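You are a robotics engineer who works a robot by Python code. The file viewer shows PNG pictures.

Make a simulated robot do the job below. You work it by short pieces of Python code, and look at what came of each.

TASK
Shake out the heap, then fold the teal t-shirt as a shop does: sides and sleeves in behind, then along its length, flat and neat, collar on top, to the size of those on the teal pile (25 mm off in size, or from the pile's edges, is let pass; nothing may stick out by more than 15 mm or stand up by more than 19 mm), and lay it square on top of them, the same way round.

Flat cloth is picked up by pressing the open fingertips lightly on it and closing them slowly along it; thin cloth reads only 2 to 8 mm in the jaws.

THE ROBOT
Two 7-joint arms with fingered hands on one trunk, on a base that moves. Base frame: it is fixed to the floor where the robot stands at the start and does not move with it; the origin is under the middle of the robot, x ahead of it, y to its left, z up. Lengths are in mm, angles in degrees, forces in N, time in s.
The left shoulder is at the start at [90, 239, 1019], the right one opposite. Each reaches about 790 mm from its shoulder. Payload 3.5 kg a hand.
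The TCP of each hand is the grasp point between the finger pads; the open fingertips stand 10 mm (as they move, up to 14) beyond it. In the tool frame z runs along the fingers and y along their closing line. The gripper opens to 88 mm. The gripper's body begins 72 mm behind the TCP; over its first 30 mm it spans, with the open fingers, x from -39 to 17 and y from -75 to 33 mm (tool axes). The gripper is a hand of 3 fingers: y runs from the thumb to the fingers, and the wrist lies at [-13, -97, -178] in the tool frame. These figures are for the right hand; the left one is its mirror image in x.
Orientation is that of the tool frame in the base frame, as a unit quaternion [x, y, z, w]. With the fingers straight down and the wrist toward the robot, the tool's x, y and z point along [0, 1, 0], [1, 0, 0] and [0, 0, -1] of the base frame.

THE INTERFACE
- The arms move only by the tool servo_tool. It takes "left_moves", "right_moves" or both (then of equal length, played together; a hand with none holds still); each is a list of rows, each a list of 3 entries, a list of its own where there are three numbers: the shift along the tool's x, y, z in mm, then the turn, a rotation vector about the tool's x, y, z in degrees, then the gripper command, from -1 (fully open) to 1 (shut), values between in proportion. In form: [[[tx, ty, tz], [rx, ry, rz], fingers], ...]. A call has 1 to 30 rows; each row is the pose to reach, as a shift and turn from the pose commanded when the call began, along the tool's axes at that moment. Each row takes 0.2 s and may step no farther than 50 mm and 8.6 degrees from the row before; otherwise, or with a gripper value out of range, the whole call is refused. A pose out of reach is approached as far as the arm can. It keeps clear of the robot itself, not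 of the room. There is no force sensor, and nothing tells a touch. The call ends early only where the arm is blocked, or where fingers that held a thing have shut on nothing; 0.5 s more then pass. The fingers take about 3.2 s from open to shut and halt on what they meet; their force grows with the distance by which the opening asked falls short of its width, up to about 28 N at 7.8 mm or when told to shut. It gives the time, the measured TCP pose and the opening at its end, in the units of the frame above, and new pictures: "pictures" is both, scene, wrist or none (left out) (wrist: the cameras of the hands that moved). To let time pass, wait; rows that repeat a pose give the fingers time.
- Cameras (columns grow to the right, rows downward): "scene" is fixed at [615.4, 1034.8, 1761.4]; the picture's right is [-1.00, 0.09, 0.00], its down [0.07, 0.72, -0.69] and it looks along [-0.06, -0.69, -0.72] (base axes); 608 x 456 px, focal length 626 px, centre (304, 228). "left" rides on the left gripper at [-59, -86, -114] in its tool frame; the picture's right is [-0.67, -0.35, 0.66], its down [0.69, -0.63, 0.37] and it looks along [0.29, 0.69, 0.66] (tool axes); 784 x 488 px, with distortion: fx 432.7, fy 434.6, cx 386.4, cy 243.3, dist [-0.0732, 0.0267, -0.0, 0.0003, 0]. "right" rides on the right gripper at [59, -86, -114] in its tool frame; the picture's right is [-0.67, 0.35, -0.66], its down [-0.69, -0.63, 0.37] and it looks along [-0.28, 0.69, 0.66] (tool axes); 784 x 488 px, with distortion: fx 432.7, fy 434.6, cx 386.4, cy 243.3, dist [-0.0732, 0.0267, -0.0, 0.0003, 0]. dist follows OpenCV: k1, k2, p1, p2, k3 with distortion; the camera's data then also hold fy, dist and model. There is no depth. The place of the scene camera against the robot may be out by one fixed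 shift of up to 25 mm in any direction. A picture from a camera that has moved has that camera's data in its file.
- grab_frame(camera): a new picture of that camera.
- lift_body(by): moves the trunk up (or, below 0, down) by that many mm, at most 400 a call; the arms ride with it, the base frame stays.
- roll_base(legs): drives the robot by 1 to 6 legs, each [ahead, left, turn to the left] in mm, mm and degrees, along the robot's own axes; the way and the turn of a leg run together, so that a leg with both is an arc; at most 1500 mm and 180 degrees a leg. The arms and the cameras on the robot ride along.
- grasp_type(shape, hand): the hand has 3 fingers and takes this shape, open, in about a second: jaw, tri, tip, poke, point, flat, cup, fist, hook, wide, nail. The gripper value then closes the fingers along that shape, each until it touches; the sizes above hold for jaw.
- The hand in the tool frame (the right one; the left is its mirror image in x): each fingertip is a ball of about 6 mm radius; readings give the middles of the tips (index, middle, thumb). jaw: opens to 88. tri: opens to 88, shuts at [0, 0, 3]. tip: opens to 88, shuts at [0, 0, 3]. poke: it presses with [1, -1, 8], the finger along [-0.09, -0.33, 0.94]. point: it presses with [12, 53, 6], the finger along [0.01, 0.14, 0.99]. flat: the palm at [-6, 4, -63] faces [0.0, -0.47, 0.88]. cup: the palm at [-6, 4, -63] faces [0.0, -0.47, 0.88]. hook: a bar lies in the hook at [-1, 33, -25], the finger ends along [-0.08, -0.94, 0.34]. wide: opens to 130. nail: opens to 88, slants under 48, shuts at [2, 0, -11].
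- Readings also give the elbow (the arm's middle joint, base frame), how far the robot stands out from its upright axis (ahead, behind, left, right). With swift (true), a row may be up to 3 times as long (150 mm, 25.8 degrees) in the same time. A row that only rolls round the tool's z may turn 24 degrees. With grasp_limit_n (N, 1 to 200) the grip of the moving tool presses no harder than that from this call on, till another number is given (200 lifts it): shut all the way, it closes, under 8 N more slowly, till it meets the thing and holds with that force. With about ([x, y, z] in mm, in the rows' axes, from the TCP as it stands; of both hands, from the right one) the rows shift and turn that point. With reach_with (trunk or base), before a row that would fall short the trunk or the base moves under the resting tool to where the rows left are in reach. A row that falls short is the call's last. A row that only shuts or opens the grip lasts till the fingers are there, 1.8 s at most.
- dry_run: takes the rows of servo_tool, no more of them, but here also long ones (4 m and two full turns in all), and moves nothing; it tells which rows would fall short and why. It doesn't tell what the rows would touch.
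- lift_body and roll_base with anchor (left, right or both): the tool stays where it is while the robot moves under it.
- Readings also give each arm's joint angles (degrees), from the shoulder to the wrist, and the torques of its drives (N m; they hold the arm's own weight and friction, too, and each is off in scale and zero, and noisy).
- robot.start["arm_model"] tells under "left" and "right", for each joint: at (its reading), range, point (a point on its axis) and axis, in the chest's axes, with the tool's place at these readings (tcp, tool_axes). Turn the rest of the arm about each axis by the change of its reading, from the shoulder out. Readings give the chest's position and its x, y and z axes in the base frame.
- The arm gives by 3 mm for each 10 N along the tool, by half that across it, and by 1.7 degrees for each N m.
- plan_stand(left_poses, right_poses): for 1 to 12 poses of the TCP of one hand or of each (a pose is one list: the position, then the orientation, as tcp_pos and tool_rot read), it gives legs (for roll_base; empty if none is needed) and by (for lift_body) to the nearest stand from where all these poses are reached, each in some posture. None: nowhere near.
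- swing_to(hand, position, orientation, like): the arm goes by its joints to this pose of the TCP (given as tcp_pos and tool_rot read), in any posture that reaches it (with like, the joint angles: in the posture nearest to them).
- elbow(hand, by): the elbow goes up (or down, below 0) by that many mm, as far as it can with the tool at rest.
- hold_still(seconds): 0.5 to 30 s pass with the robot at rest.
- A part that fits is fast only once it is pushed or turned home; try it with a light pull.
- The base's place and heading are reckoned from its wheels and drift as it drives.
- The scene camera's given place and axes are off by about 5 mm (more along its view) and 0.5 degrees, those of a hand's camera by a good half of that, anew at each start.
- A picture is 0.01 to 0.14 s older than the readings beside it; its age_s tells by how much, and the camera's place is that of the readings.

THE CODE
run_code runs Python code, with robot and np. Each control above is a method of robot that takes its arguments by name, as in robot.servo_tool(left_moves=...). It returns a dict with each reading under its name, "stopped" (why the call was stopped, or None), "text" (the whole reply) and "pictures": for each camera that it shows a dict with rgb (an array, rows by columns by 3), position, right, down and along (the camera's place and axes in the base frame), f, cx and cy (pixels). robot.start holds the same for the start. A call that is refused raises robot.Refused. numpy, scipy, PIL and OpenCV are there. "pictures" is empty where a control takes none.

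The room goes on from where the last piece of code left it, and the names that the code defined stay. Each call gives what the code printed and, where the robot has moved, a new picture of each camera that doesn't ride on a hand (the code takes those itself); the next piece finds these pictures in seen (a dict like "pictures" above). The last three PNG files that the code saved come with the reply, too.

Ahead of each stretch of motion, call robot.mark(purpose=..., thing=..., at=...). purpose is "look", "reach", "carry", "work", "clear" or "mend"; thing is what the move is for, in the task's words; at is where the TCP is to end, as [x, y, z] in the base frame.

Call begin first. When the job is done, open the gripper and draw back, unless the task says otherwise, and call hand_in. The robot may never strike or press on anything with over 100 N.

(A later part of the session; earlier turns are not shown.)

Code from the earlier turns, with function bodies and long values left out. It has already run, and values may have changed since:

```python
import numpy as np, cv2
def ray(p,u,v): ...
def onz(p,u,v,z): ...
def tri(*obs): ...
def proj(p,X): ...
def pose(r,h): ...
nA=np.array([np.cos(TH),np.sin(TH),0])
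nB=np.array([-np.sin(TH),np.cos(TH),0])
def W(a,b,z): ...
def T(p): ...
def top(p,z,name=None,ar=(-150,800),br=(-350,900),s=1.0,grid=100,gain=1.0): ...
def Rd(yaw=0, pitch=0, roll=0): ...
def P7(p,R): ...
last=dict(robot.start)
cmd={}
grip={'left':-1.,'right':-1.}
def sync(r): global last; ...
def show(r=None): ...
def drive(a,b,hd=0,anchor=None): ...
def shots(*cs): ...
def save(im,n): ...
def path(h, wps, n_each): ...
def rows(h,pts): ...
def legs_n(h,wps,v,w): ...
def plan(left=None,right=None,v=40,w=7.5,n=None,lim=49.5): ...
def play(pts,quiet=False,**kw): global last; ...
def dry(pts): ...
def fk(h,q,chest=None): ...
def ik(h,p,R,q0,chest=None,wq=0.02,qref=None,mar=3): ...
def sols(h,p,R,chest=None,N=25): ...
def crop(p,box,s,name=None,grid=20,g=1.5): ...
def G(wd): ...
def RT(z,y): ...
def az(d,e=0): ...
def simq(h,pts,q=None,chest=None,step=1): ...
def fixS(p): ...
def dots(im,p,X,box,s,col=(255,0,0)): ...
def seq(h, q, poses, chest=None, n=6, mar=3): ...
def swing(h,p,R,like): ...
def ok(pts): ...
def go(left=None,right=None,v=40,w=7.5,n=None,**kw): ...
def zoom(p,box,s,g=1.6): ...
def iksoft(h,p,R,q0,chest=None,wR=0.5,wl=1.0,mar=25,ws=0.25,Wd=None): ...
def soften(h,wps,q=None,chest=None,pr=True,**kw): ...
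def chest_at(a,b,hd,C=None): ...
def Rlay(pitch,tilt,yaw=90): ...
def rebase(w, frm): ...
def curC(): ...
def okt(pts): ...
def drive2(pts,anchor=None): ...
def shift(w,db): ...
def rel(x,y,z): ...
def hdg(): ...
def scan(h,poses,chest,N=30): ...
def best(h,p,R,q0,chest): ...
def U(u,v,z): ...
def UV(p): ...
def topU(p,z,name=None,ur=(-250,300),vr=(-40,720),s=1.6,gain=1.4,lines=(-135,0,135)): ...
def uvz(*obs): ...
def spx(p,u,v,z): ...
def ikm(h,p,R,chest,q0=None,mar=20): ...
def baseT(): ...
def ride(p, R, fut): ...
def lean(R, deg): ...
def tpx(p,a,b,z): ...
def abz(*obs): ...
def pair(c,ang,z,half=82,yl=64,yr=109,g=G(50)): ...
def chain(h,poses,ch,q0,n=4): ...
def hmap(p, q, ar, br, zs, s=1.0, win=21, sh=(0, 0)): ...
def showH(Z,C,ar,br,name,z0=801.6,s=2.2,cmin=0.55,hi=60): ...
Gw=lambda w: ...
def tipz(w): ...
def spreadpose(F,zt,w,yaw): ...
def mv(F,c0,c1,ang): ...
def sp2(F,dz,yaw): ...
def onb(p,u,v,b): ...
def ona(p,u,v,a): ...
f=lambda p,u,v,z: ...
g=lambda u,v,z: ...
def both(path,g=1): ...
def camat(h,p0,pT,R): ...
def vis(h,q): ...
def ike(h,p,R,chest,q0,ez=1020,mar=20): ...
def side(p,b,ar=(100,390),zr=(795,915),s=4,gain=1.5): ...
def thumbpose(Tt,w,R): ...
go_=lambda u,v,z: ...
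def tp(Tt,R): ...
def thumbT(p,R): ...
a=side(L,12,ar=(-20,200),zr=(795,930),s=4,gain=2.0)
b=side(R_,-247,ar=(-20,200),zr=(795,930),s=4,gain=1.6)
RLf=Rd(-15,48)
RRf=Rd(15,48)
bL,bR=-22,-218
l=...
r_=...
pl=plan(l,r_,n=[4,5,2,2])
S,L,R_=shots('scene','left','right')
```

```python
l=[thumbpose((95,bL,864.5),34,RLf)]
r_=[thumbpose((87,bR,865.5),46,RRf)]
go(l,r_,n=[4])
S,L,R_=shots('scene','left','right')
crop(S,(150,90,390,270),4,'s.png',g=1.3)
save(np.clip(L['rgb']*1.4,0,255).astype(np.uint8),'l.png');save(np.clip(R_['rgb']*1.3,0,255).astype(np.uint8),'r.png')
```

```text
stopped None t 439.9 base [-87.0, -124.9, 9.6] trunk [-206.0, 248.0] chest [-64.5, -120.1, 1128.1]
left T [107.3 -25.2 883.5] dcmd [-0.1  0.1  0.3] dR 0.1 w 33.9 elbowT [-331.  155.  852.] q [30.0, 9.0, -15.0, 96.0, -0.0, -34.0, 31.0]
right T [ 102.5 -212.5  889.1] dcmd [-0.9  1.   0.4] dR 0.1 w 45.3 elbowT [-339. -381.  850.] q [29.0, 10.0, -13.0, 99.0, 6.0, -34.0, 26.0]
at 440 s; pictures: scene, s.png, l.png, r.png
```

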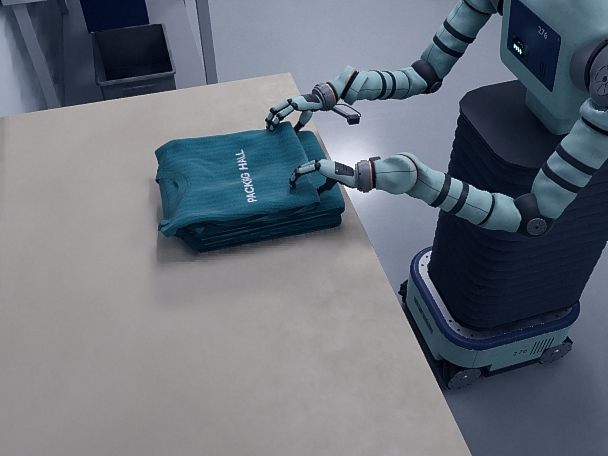

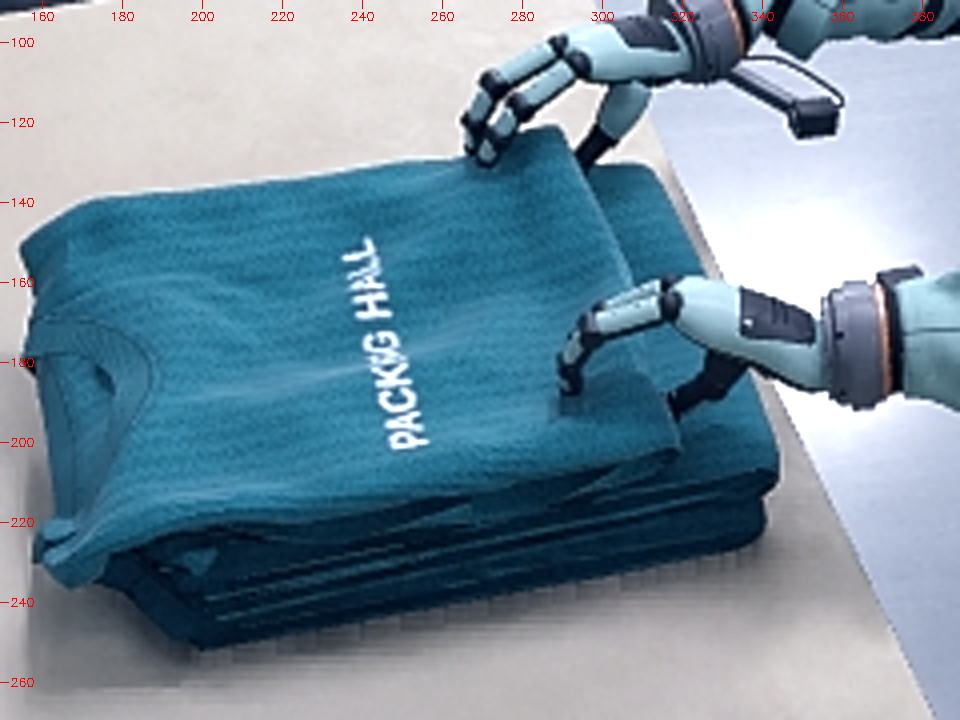

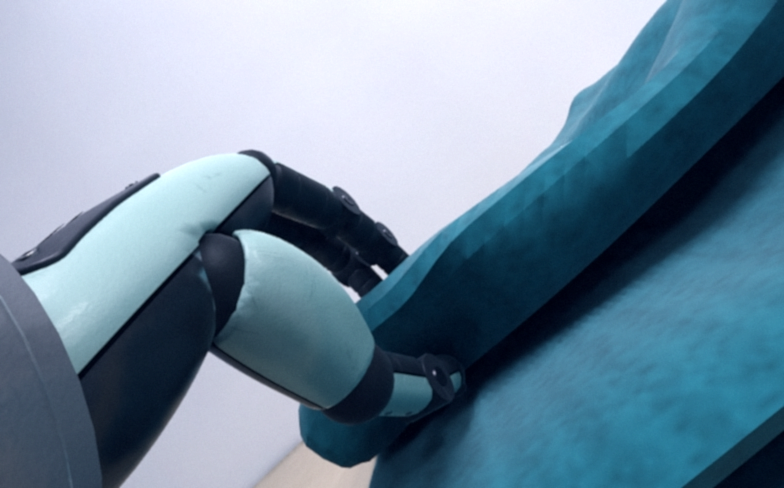

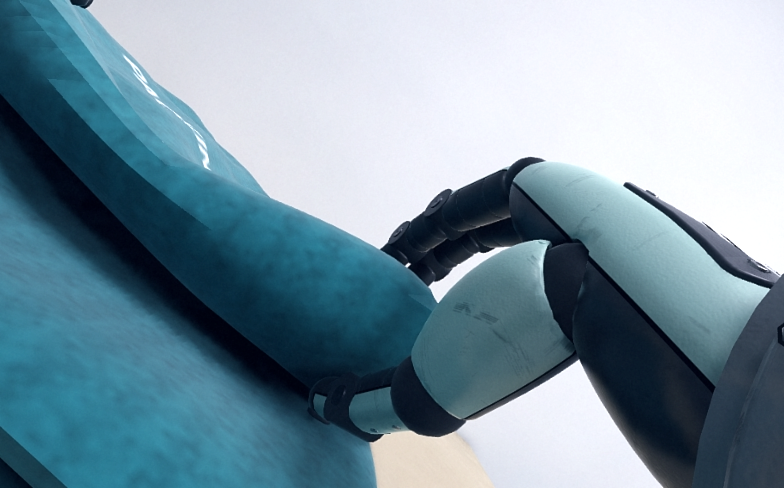

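```python
def fpose(F,zt,w,yaw,g=None):
    d=max(w+11,13);pt=np.degrees(np.arcsin((F[2]-zt)/d));R=Rd(yaw,pt)
    return (tuple(T(W(*F)-R.apply([0,d/2,tipz(w)]))),R,Gw(w) if g is None else g)
def tipsT(h):
    p,R=pose(last,h);return [T(p+R.apply(t)).round(1).tolist() for t in last[h+'_fingertips']]
print(tipsT('left'),tipsT('right'))
l=[fpose((121,-29,887),864.5,26,-15),fpose((118,-28,878),864.5,17,-15),fpose((118,-28,876),867,0,-15,1),(None,None,1)]
r_=[fpose((117,-209,890),865.5,28,15),fpose((111,-211,879),865.5,17,15),fpose((111,-211,877),868,0,15,1),(None,None,1)]
pl=plan(l,r_,n=[3,3,4,2]);print(okt(pl))
play(pl)
print(tipsT('left'),tipsT('right'))
S,L,R_=shots('scene','left','right')
crop(S,(150,90,390,270),4,'s.png',g=1.3)
save(np.clip(L['rgb']*1.4,0,255).astype(np.uint8),'l.png');save(np.clip(R_['rgb']*1.3,0,255).astype(np.uint8),'r.png')
```

```text
[[123.7, -34.8, 898.4], [127.0, -20.8, 899.3], [93.4, -21.4, 866.0]] [[122.6, -202.6, 907.6], [124.9, -215.4, 908.7], [85.7, -216.8, 864.5]]
OK
stopped None t 442.9 base [-87.0, -124.9, 9.6] trunk [-206.0, 248.0] chest [-65.5, -120.3, 1128.4]
left T [110.8 -26.9 875.2] dcmd [-0.6 -0.7  1.5] dR 0.3 w 9.0 elbowT [-317.  166.  860.] q [33.0, 12.0, -18.0, 95.0, 2.0, -40.0, 36.0]
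right T [ 103.2 -212.   875.8] dcmd [-1.4  0.5  1.1] dR 0.1 w 9.0 elbowT [-332. -388.  855.] q [30.0, 12.0, -15.0, 98.0, 8.0, -39.0, 30.0]
[[118.0, -34.9, 879.7], [120.3, -19.1, 879.8], [106.5, -27.3, 871.1]] [[113.3, -203.9, 881.6], [114.9, -218.2, 880.8], [99.2, -209.9, 871.6]]
at 445 s; pictures: scene, s.png, l.png, r.png
```

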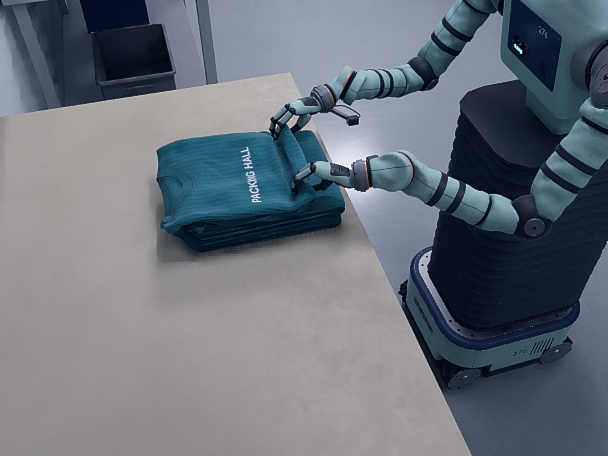

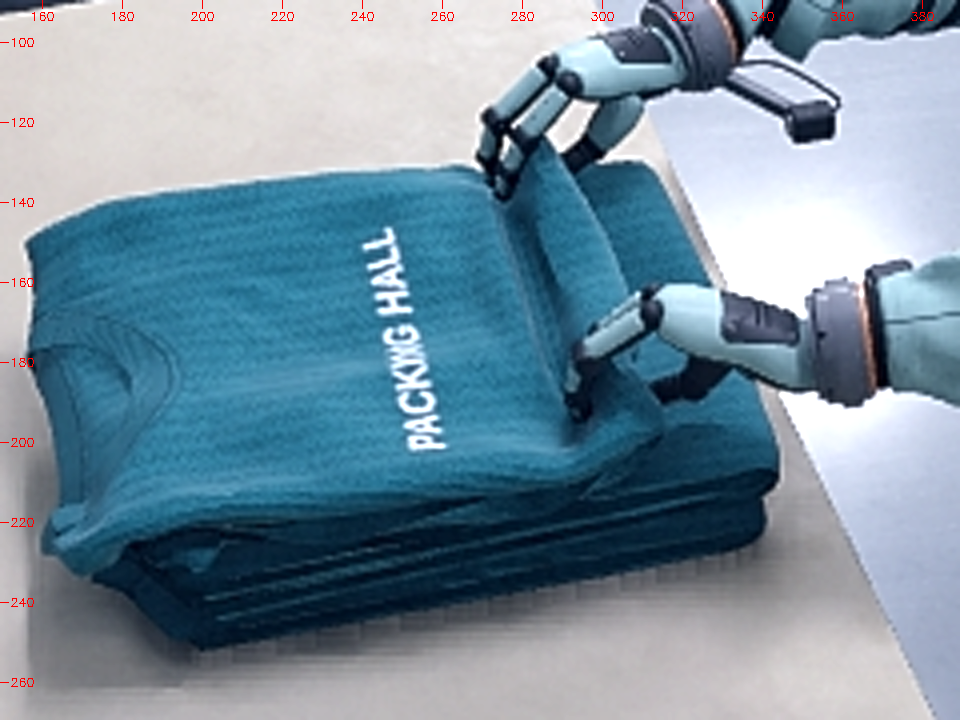

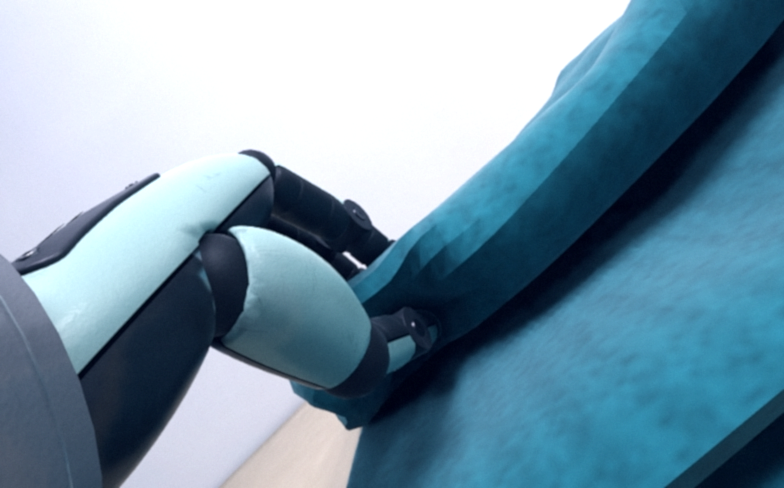

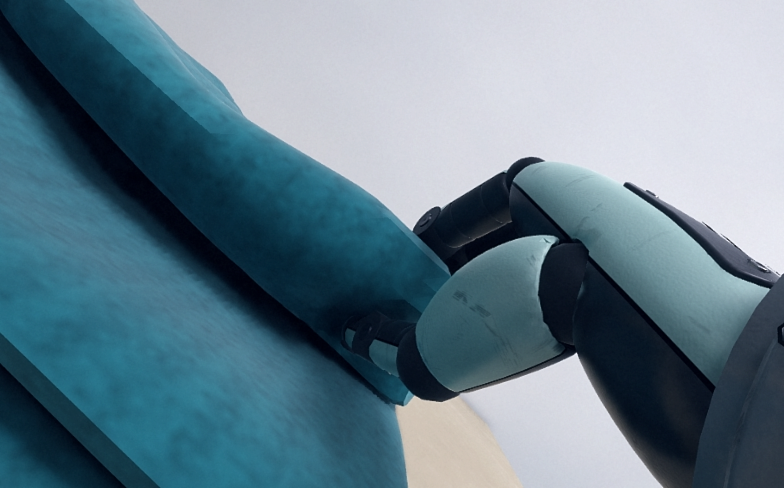

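```python
Sb=S
pL=T(cmd['left'][0]);pR=T(cmd['right'][0])
l=[(tuple(pL+[-10,0,2.5]),None,1),(tuple(pL+[-42,0,2.5]),None,1)]
r_=[(tuple(pR+[-9,-1,2.5]),None,1),(tuple(pR+[-36,-1,2.5]),None,1)]
robot.mark(purpose='carry',thing='teal t-shirt',at=W(*l[-1][0]).tolist())
go(l,r_,n=[2,4])
S,L,R_=shots('scene','left','right')
crop(S,(150,90,390,270),4,'s.png',g=1.3)
top(S,885,'t.png',ar=(-20,450),br=(-280,140),s=2.2,grid=50,gain=1.4)
save(np.hstack([np.clip(L['rgb']*1.5,0,255),np.clip(R_['rgb']*1.3,0,255)]).astype(np.uint8),'lr.png')
```

```text
stopped None t 447.5 base [-87.0, -124.9, 9.6] trunk [-206.0, 248.0] chest [-64.7, -120.1, 1128.4]
left T [ 69.9 -26.3 876.3] dcmd [0.4 0.  0.1] dR 0.2 w 6.0 elbowT [-352.  169.  845.] q [26.0, 11.0, -19.0, 104.0, 2.0, -44.0, 36.0]
right T [  68.  -213.1  877.7] dcmd [-0.6  0.6  0.5] dR 0.1 w 7.8 elbowT [-362. -391.  843.] q [24.0, 12.0, -16.0, 106.0, 7.0, -43.0, 30.0]
at 448 s; pictures: scene, s.png, t.png, lr.png
```

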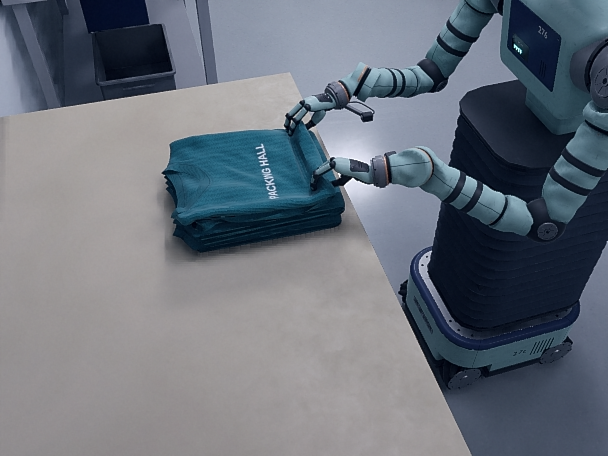

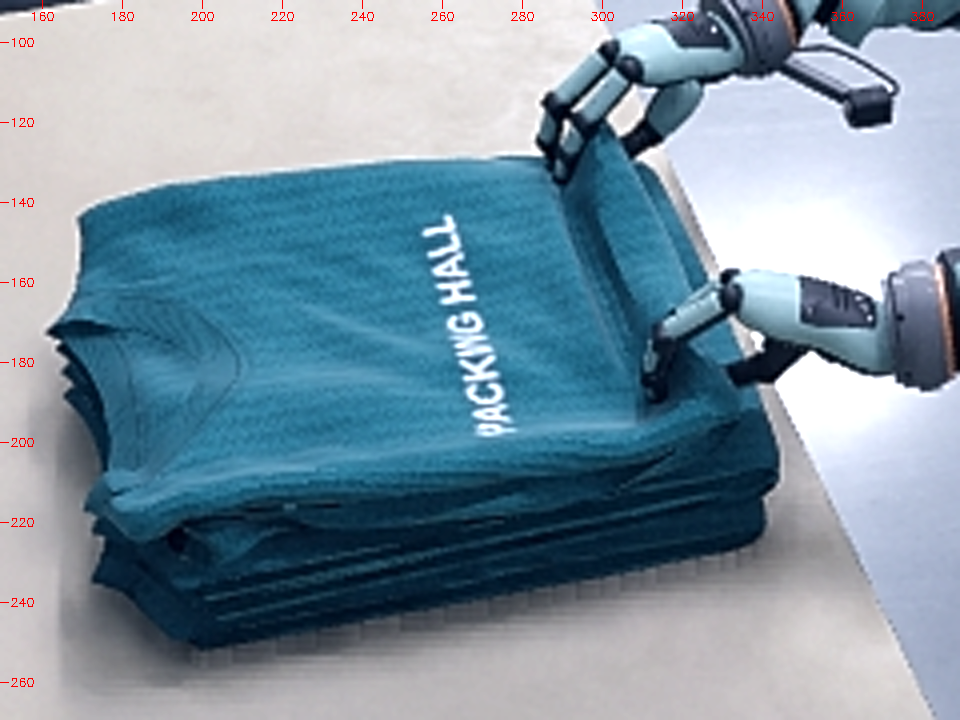

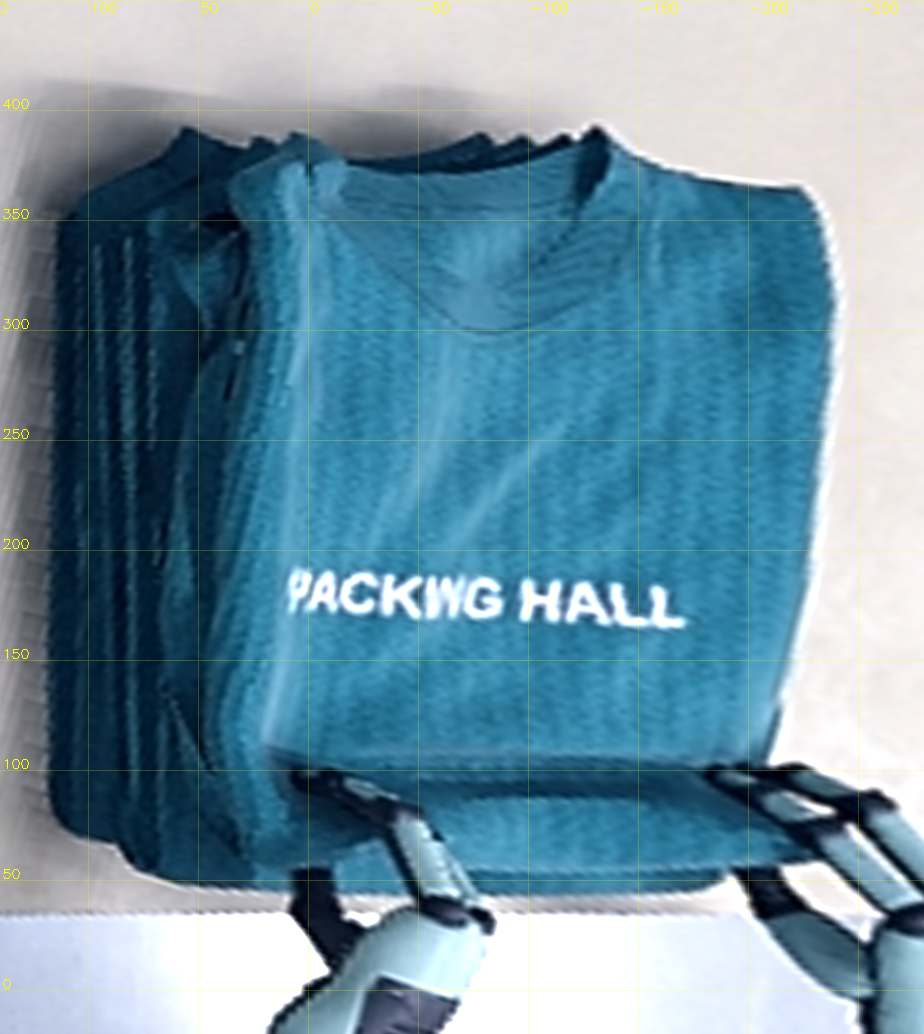

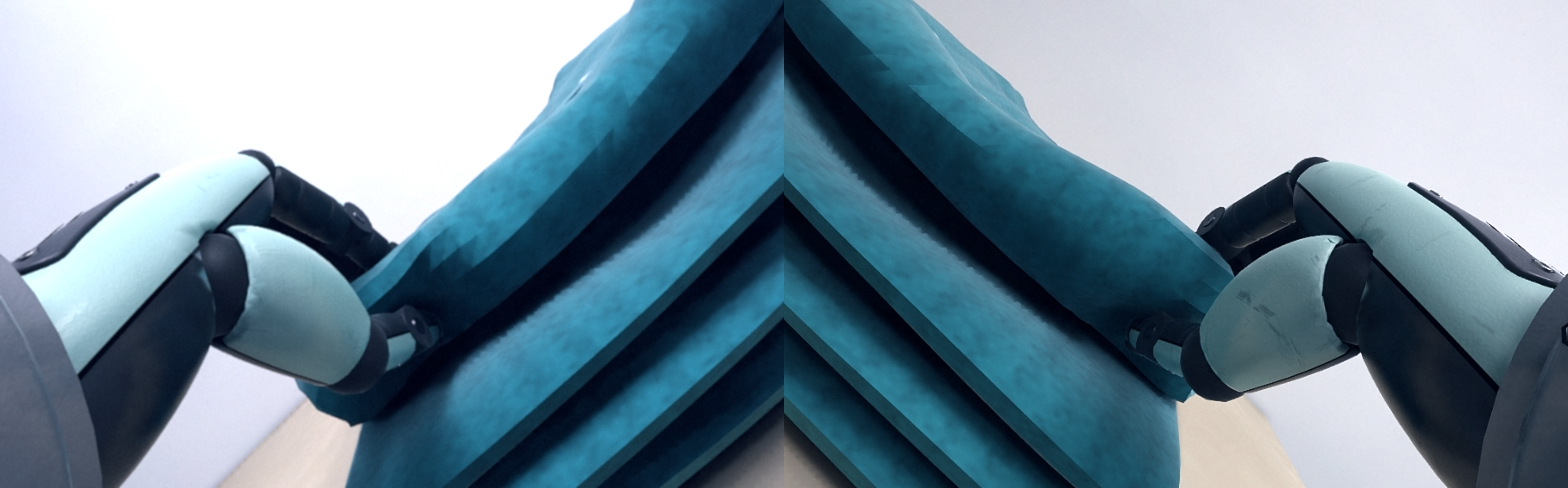

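```python
a=crop(Sb,(150,190,350,260),7,g=2.6);b=crop(S,(150,190,350,260),7,g=2.6)
save(np.vstack([a,b]),'c.png')
crop(S,(150,130,230,255),9,'c2.png',g=2.2)
```

```text
at 448 s; pictures: c.png, c2.png
```

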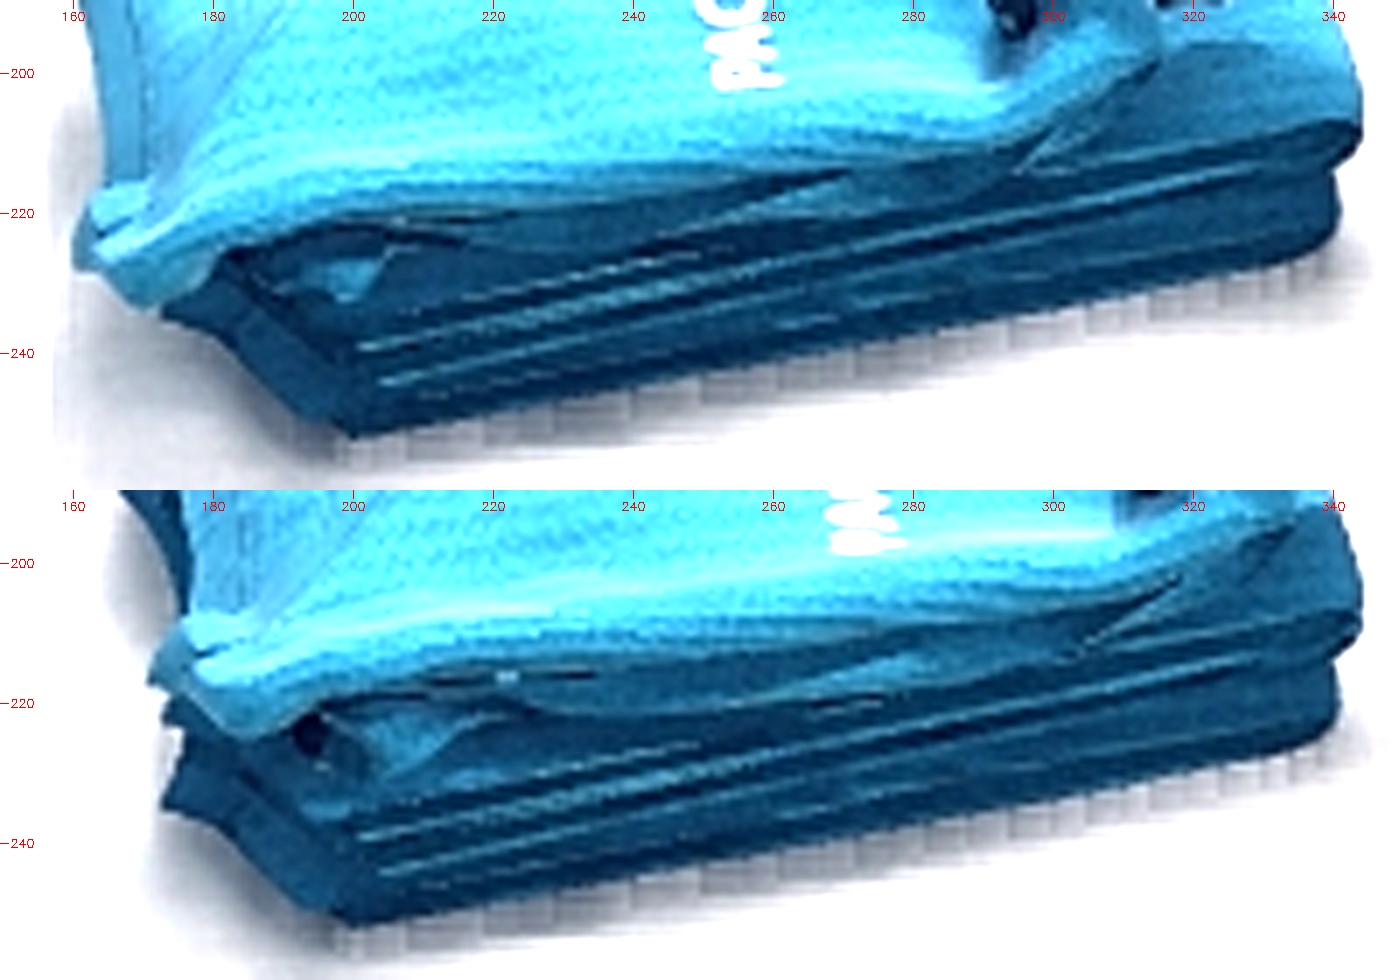

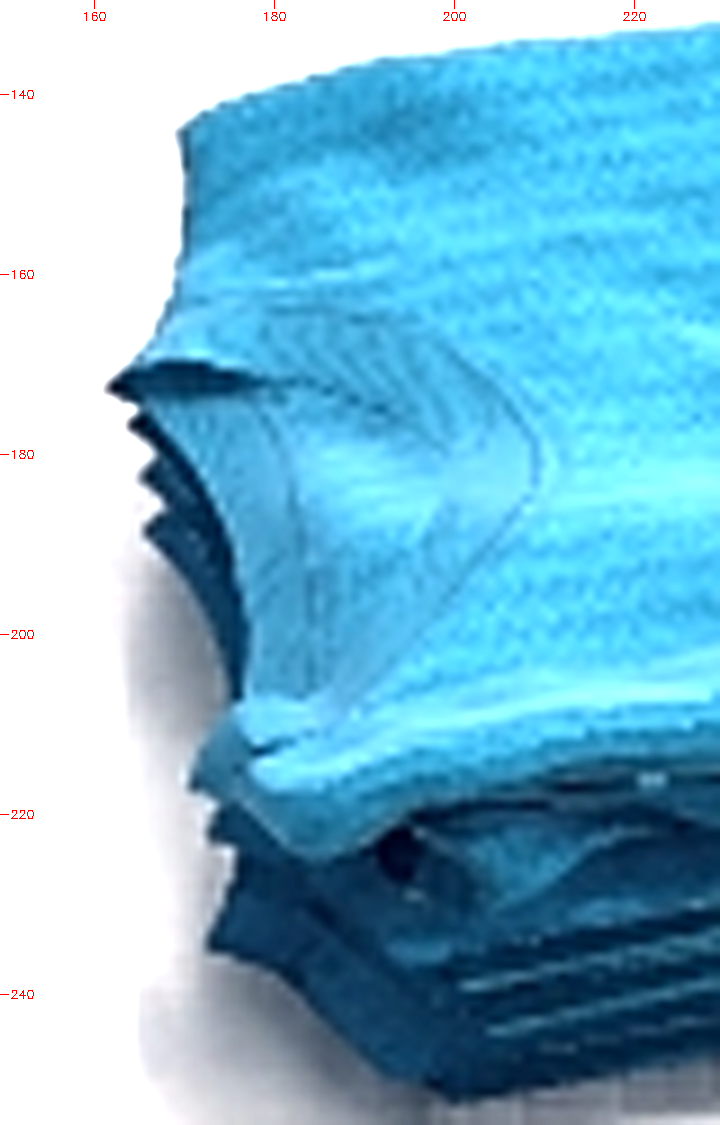

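```python
print(tipsT('left'),tipsT('right'))
l=[fpose((77,-27,882),865.5,22,-15),fpose((70,-25,912),868,56,-15),((15,5,935),Rd(-35,38),Gw(70))]
r_=[fpose((78,-212,883),866,22,15),fpose((68,-214,916),869,58,15),((12,-240,938),Rd(35,38),Gw(70))]
robot.mark(purpose='clear',thing='teal t-shirt',at=W(*l[-1][0]).tolist())
pl=plan(l,r_,n=[3,5,4]);print(okt(pl))
play(pl)
S,L,R_=shots('scene','left','right')
crop(S,(150,90,390,270),4,'s.png',g=1.3)
save(np.hstack([np.clip(L['rgb']*1.5,0,255),np.clip(R_['rgb']*1.3,0,255)]).astype(np.uint8),'lr.png')
print(T(L['position']),T(R_['position']))
```

```text
[[78.2, -33.0, 880.8], [80.2, -20.4, 880.2], [65.8, -26.0, 870.5]] [[78.8, -205.3, 883.8], [79.7, -220.5, 882.7], [65.2, -211.6, 873.0]]
OK
stopped None t 450.9 base [-87.0, -124.9, 9.6] trunk [-206.0, 248.0] chest [-64.6, -120.1, 1128.3]
left T [ 14.7   5.2 935.3] dcmd [-0.3  0.1  0.3] dR 0.2 w 69.9 elbowT [-331.  298.  908.] q [30.0, 39.0, -20.0, 120.0, 45.0, -50.0, 29.0]
right T [  11.3 -239.   938.2] dcmd [-0.8  0.8  0.2] dR 0.3 w 71.7 elbowT [-342. -522.  909.] q [28.0, 40.0, -17.0, 120.0, 51.0, -50.0, 24.0]
[-131.24468189   35.94207953  972.8       ] [-134.63908291 -270.51171477  975.4       ]
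at 451 s; pictures: scene, s.png, lr.png
```

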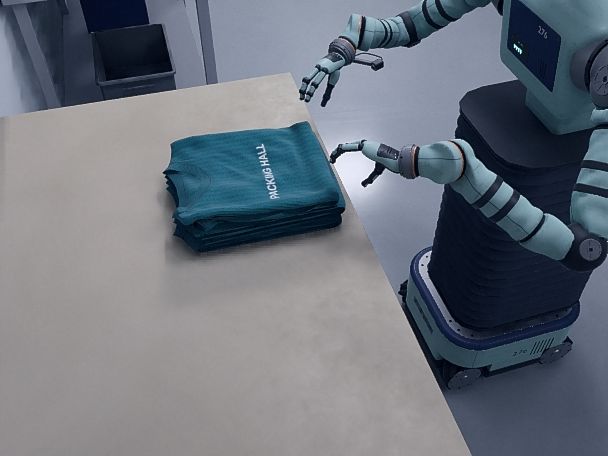

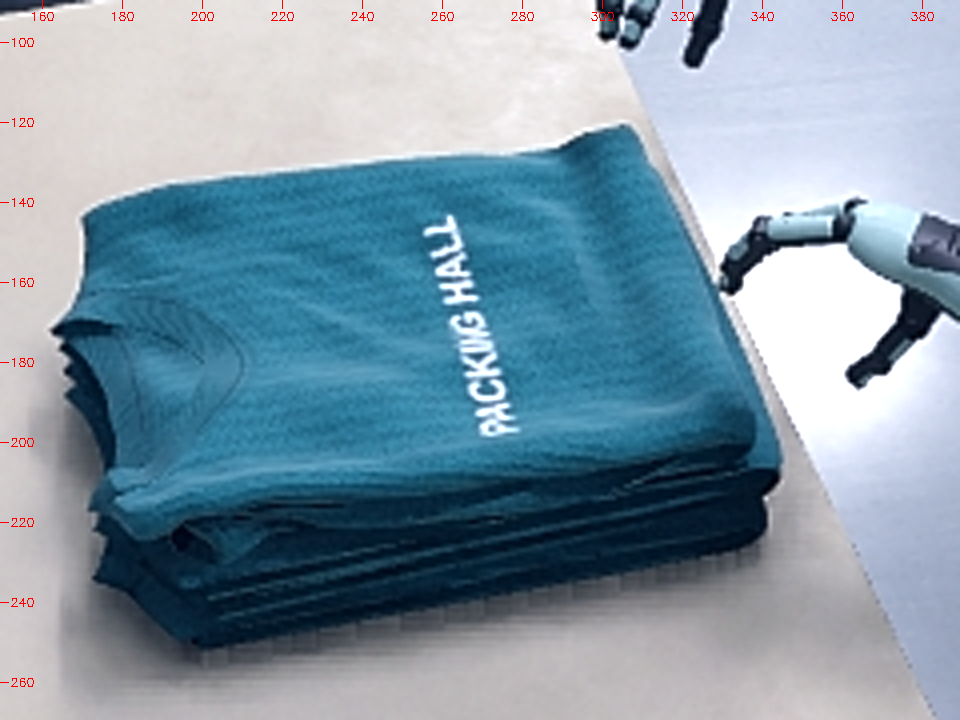

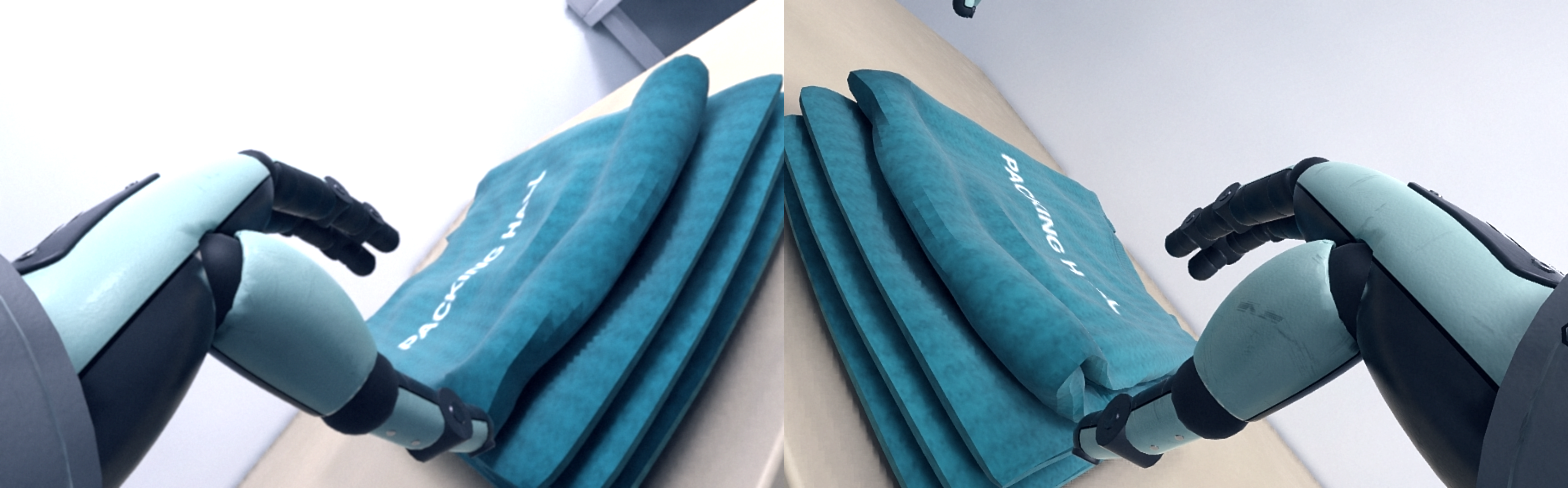

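```python
AR=(-10,400);BR=(-290,60)
Z,C=hmap(L,R_,AR,BR,np.arange(845,920,1.0))
showH(Z,C,AR,BR,'h.png',z0=859,hi=50)
def front(p,a,br=(-290,60),zr=(795,925),s=3.5,gain=1.5):
    Zz,Bb=np.meshgrid(np.arange(zr[1],zr[0],-1/s),np.arange(br[1],br[0],-1/s),indexing='ij')
    X=((a+425)*nA+Bb[...,None]*nB+Zz[...,None]*np.array([0,0,1.])).reshape(-1,3)
    uv=proj(p,X);dd=X-p['position'];uv[(dd@p['along']<0.55*np.linalg.norm(dd,axis=1))]=-10
    uv=uv.reshape(Bb.shape+(2,)).astype(np.float32)
    im=np.clip(cv2.remap(p['rgb'],uv[...,0],uv[...,1],cv2.INTER_CUBIC)*float(gain),0,255).astype(np.uint8);ov=im.copy()
    for z in range(800,960,10): cv2.line(ov,(0,int((zr[1]-z)*s)),(9999,int((zr[1]-z)*s)),(255,255,0),1)
    for b in range(-400,200,25): cv2.line(ov,(int((br[1]-b)*s),0),(int((br[1]-b)*s),9999),(255,255,0),1)
    im=cv2.addWeighted(im,.8,ov,.2,0)
    for z in range(800,960,10): cv2.putText(im,str(z),(2,int((zr[1]-z)*s)+4),0,.4,(255,60,60),1)
    for b in range(-400,200,25): cv2.putText(im,str(b),(int((br[1]-b)*s)+2,12),0,.4,(255,60,60),1)
    return im
save(np.vstack([front(L,35),front(R_,35)]),'f.png')
```

```text
at 451 s; pictures: h.png, f.png
```

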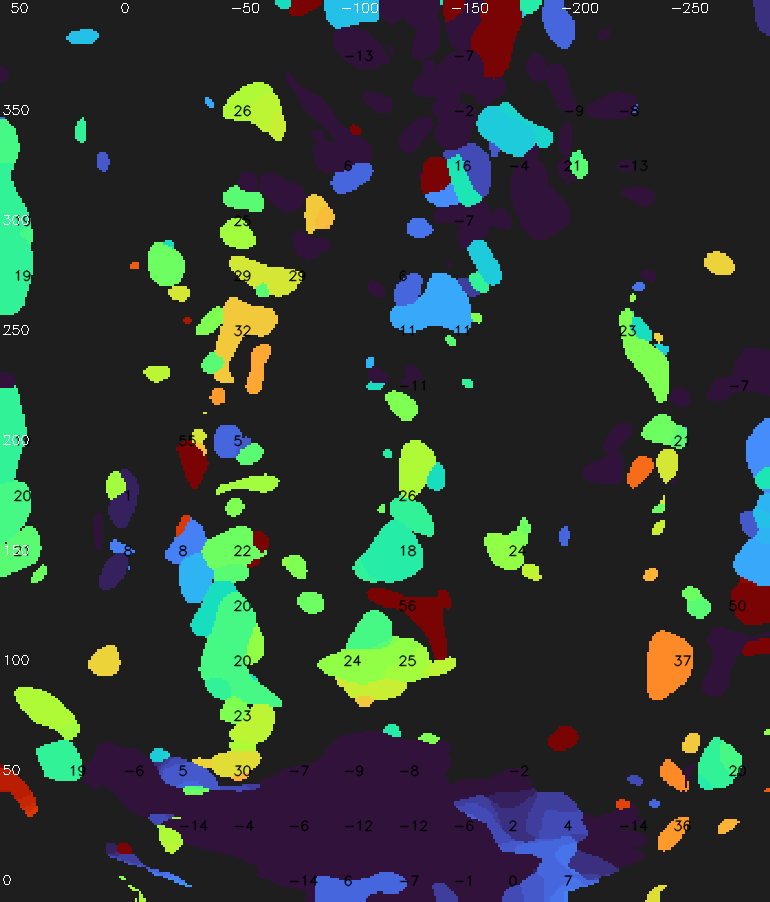

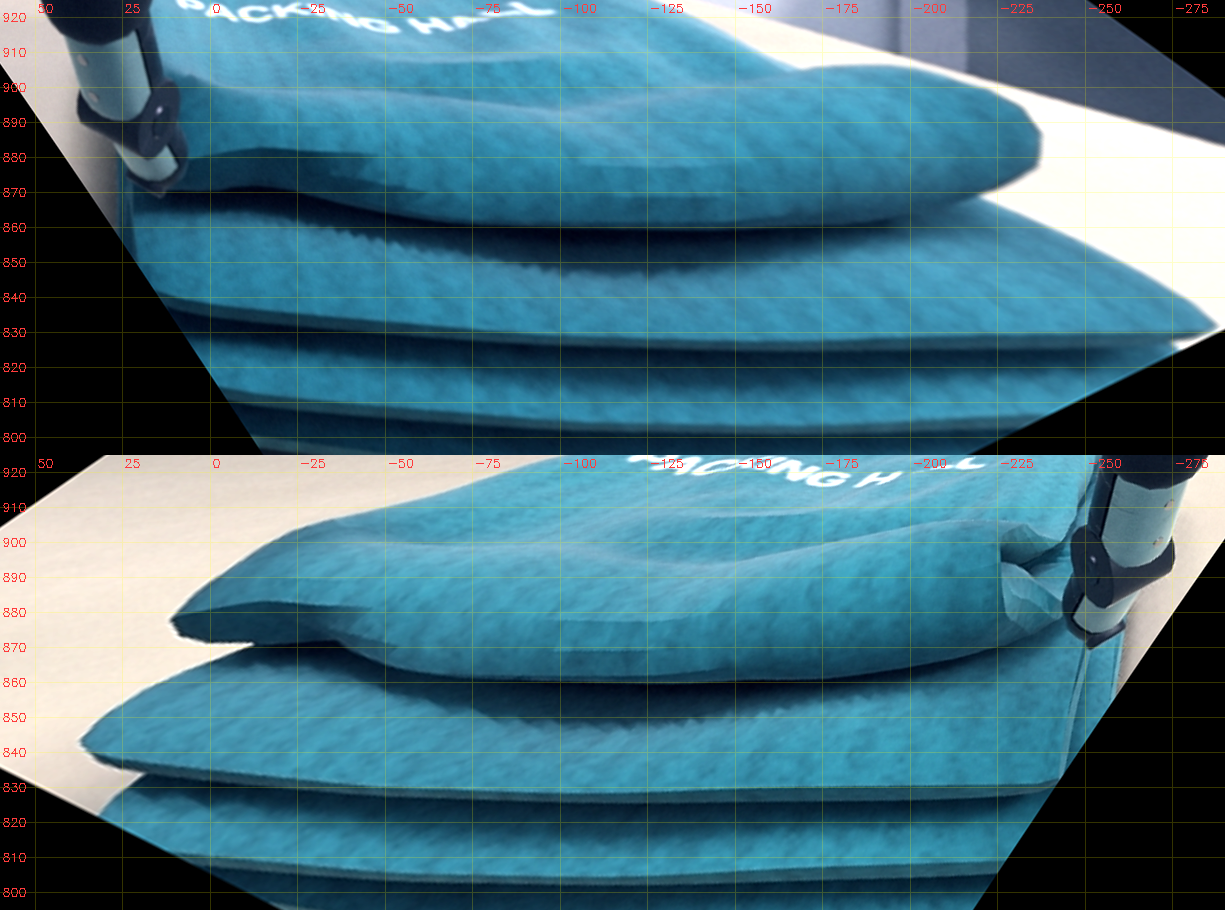

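```python
robot.mark(purpose='reach',thing='teal t-shirt',at=W(50,-30,860).tolist())
for h in ['left','right']:
    r=robot.grasp_type(shape='flat',hand=h)
sync(r);grip['left']=-1;grip['right']=-1;show()
print(r['left_fingertips'],r['right_fingertips'])
S,L,R_=shots('scene','left','right')
crop(S,(260,20,450,220),5,'s.png',g=1.2)
save(np.hstack([np.clip(L['rgb']*1.3,0,255),np.clip(R_['rgb']*1.3,0,255)]).astype(np.uint8),'lr.png')
print(tipsT('left'),tipsT('right'))
```

```text
stopped None t 452.7 base [-87.0, -124.9, 9.6] trunk [-206.0, 248.0] chest [-64.6, -120.1, 1128.3]
left T [ 14.9   5.1 935. ] dcmd [0. 0. 0.] dR 0.0 w 0.0 elbowT [-331.  298.  907.] q [30.0, 39.0, -20.0, 120.0, 45.0, -50.0, 29.0]
right T [  11.2 -239.8  938.7] dcmd [0. 0. 0.] dR 0.0 w 80.7 elbowT [-343. -521.  909.] q [28.0, 40.0, -17.0, 120.0, 51.0, -50.0, 24.0]
[[-9.8, 80.8, -21.3], [10.2, 88.4, -17.0], [-34.8, 47.1, -38.3]] [[9.8, 78.3, -18.1], [-9.3, 84.6, -10.9], [40.6, 43.7, -37.6]]
[[50.8, -31.7, 1001.6], [69.3, -20.2, 1002.9], [6.2, -31.2, 994.1]] [[47.3, -203.0, 1001.1], [65.9, -213.2, 999.2], [-2.6, -200.2, 995.4]]
at 453 s; pictures: scene, s.png, lr.png
```

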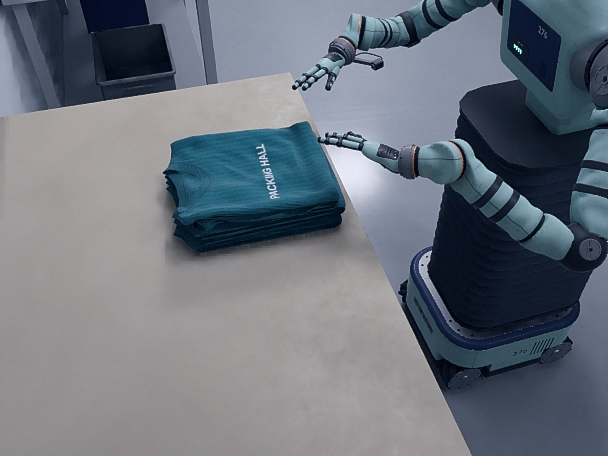

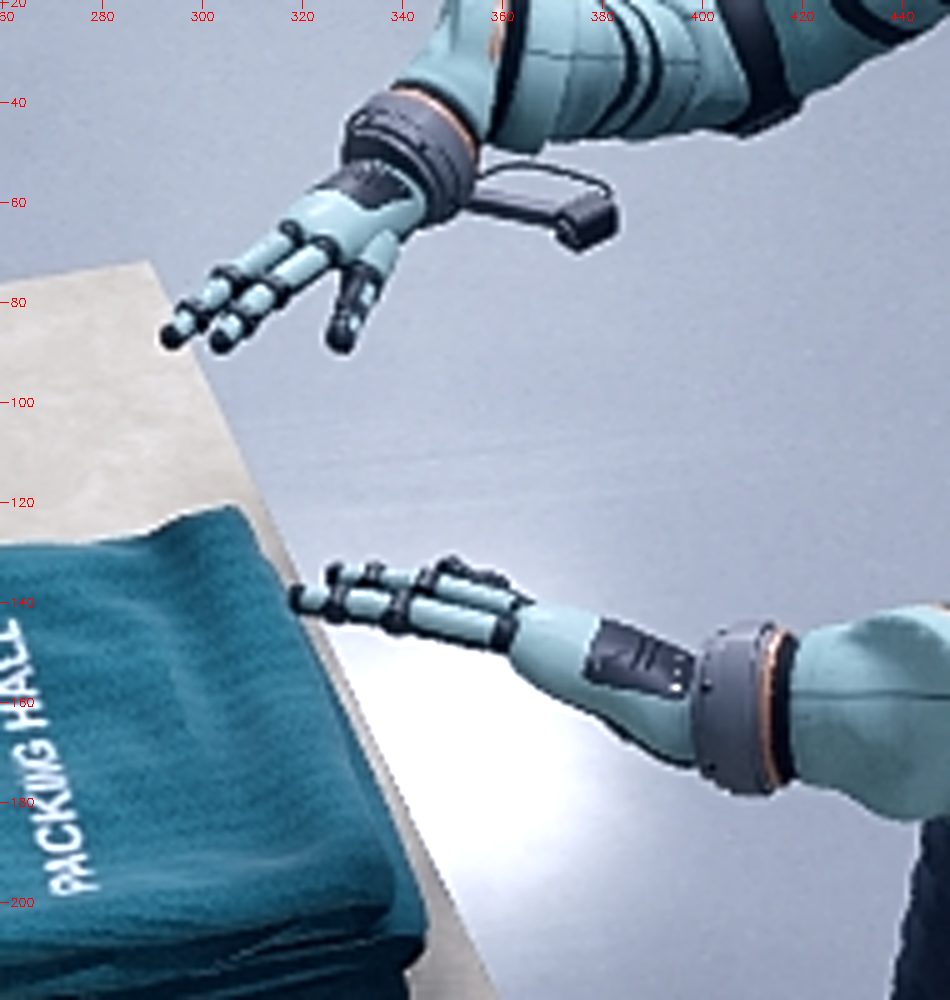

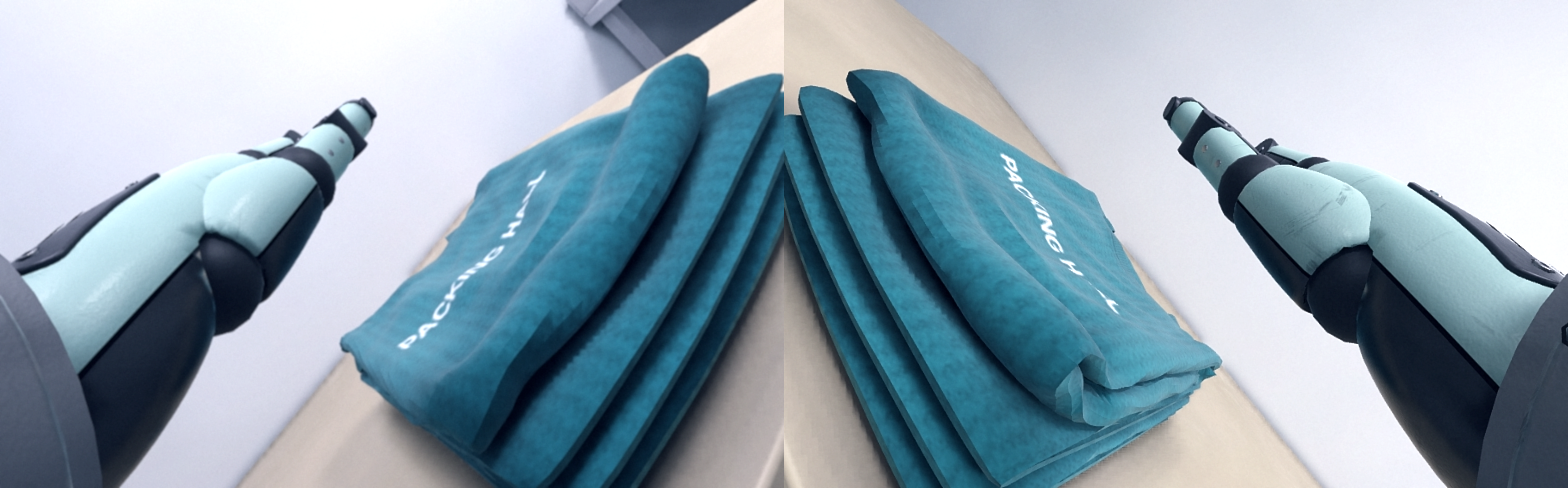

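```python
def flat(a,b,zb,yaw,pitch=26):
    R=Rd(yaw,pitch);return (tuple(T(W(a,b,zb+6)-R.apply([0,84.5,-19]))),R,-1)
l=[flat(52,-62,935,-72,26),flat(50,-68,900,-80,26),flat(48,-68,871,-80,26),(None,None,-1)]
r_=[flat(56,-172,940,72,26),flat(54,-168,905,80,26),flat(50,-168,871,80,26),(None,None,-1)]
for h,x in [('left',l),('right',r_)]:
    p0,R0=cmd[h]
    for o in chain(h,[(T(p0),R0)]+[(q[0],q[1]) for q in x[:3]],chest_at(*baseT(),curC()),last[h+'_joint angles'])[1:]: print(h,o)
pl=plan(l,r_,n=[6,2,3,2]);print(okt(pl))
```

```text
left ([47, 43, -29, 87, 117, -63, -34], 0, 32, 'elb', [-261, 295, 967])
left ([50, 38, -30, 73, 126, -72, -47], 0, 38, 'elb', [-245, 268, 961])
left ([48, 35, -28, 70, 124, -73, -50], 0, 38, 'elb', [-251, 257, 946])
right ([47, 44, -27, 85, 119, -66, -35], 0, 32, 'elb', [-262, -516, 970])
right ([51, 39, -29, 72, 129, -75, -47], 0, 35, 'elb', [-246, -491, 966])
right ([48, 36, -27, 68, 127, -76, -51], 0, 36, 'elb', [-253, -481, 948])
OK
at 453 s; pictures: scene
```

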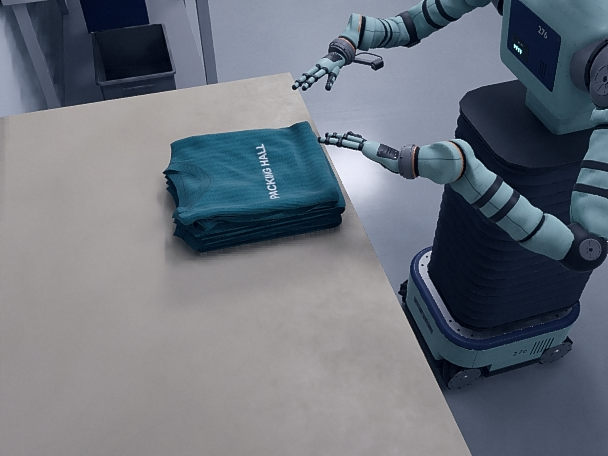

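```python
robot.mark(purpose='work',thing='teal t-shirt',at=W(*l[2][0]).tolist())
play(pl)
print(tipsT('left'),tipsT('right'))
S,L,R_=shots('scene','left','right')
crop(S,(150,60,390,290),4,'s.png',g=1.3)
save(np.hstack([np.clip(L['rgb']*1.5,0,255),np.clip(R_['rgb']*1.3,0,255)]).astype(np.uint8),'lr.png')
a=side(L,12,ar=(-20,230),zr=(795,930),s=4,gain=2.0);b=side(R_,-245,ar=(-20,230),zr=(795,930),s=4,gain=1.6)
save(np.vstack([a,b]),'sd.png')
print(T(L['position']),T(R_['position']))
```

```text
stopped None t 455.8 base [-87.0, -124.9, 9.6] trunk [-206.0, 248.0] chest [-63.7, -120.0, 1128.3]
left T [ 36.5  -2.  823.3] dcmd [ 0.3 -0.5  0.4] dR 0.5 w 80.7 elbowT [-247.  274.  962.] q [50.0, 40.0, -36.0, 72.0, 130.0, -67.0, -53.0]
right T [  39.4 -234.5  822.9] dcmd [1.1 0.3 0. ] dR 0.3 w 80.7 elbowT [-252. -490.  958.] q [49.0, 39.0, -32.0, 70.0, 130.0, -72.0, -53.0]
[[37.5, -65.7, 878.2], [56.9, -72.1, 878.0], [8.3, -32.9, 880.6]] [[40.2, -170.1, 877.1], [60.8, -164.5, 876.9], [10.3, -203.4, 879.8]]
[-41.98389073 114.50620086 888.5       ] [ -40.16320996 -349.70691304  887.5       ]
at 458 s; pictures: scene, s.png, lr.png, sd.png
```

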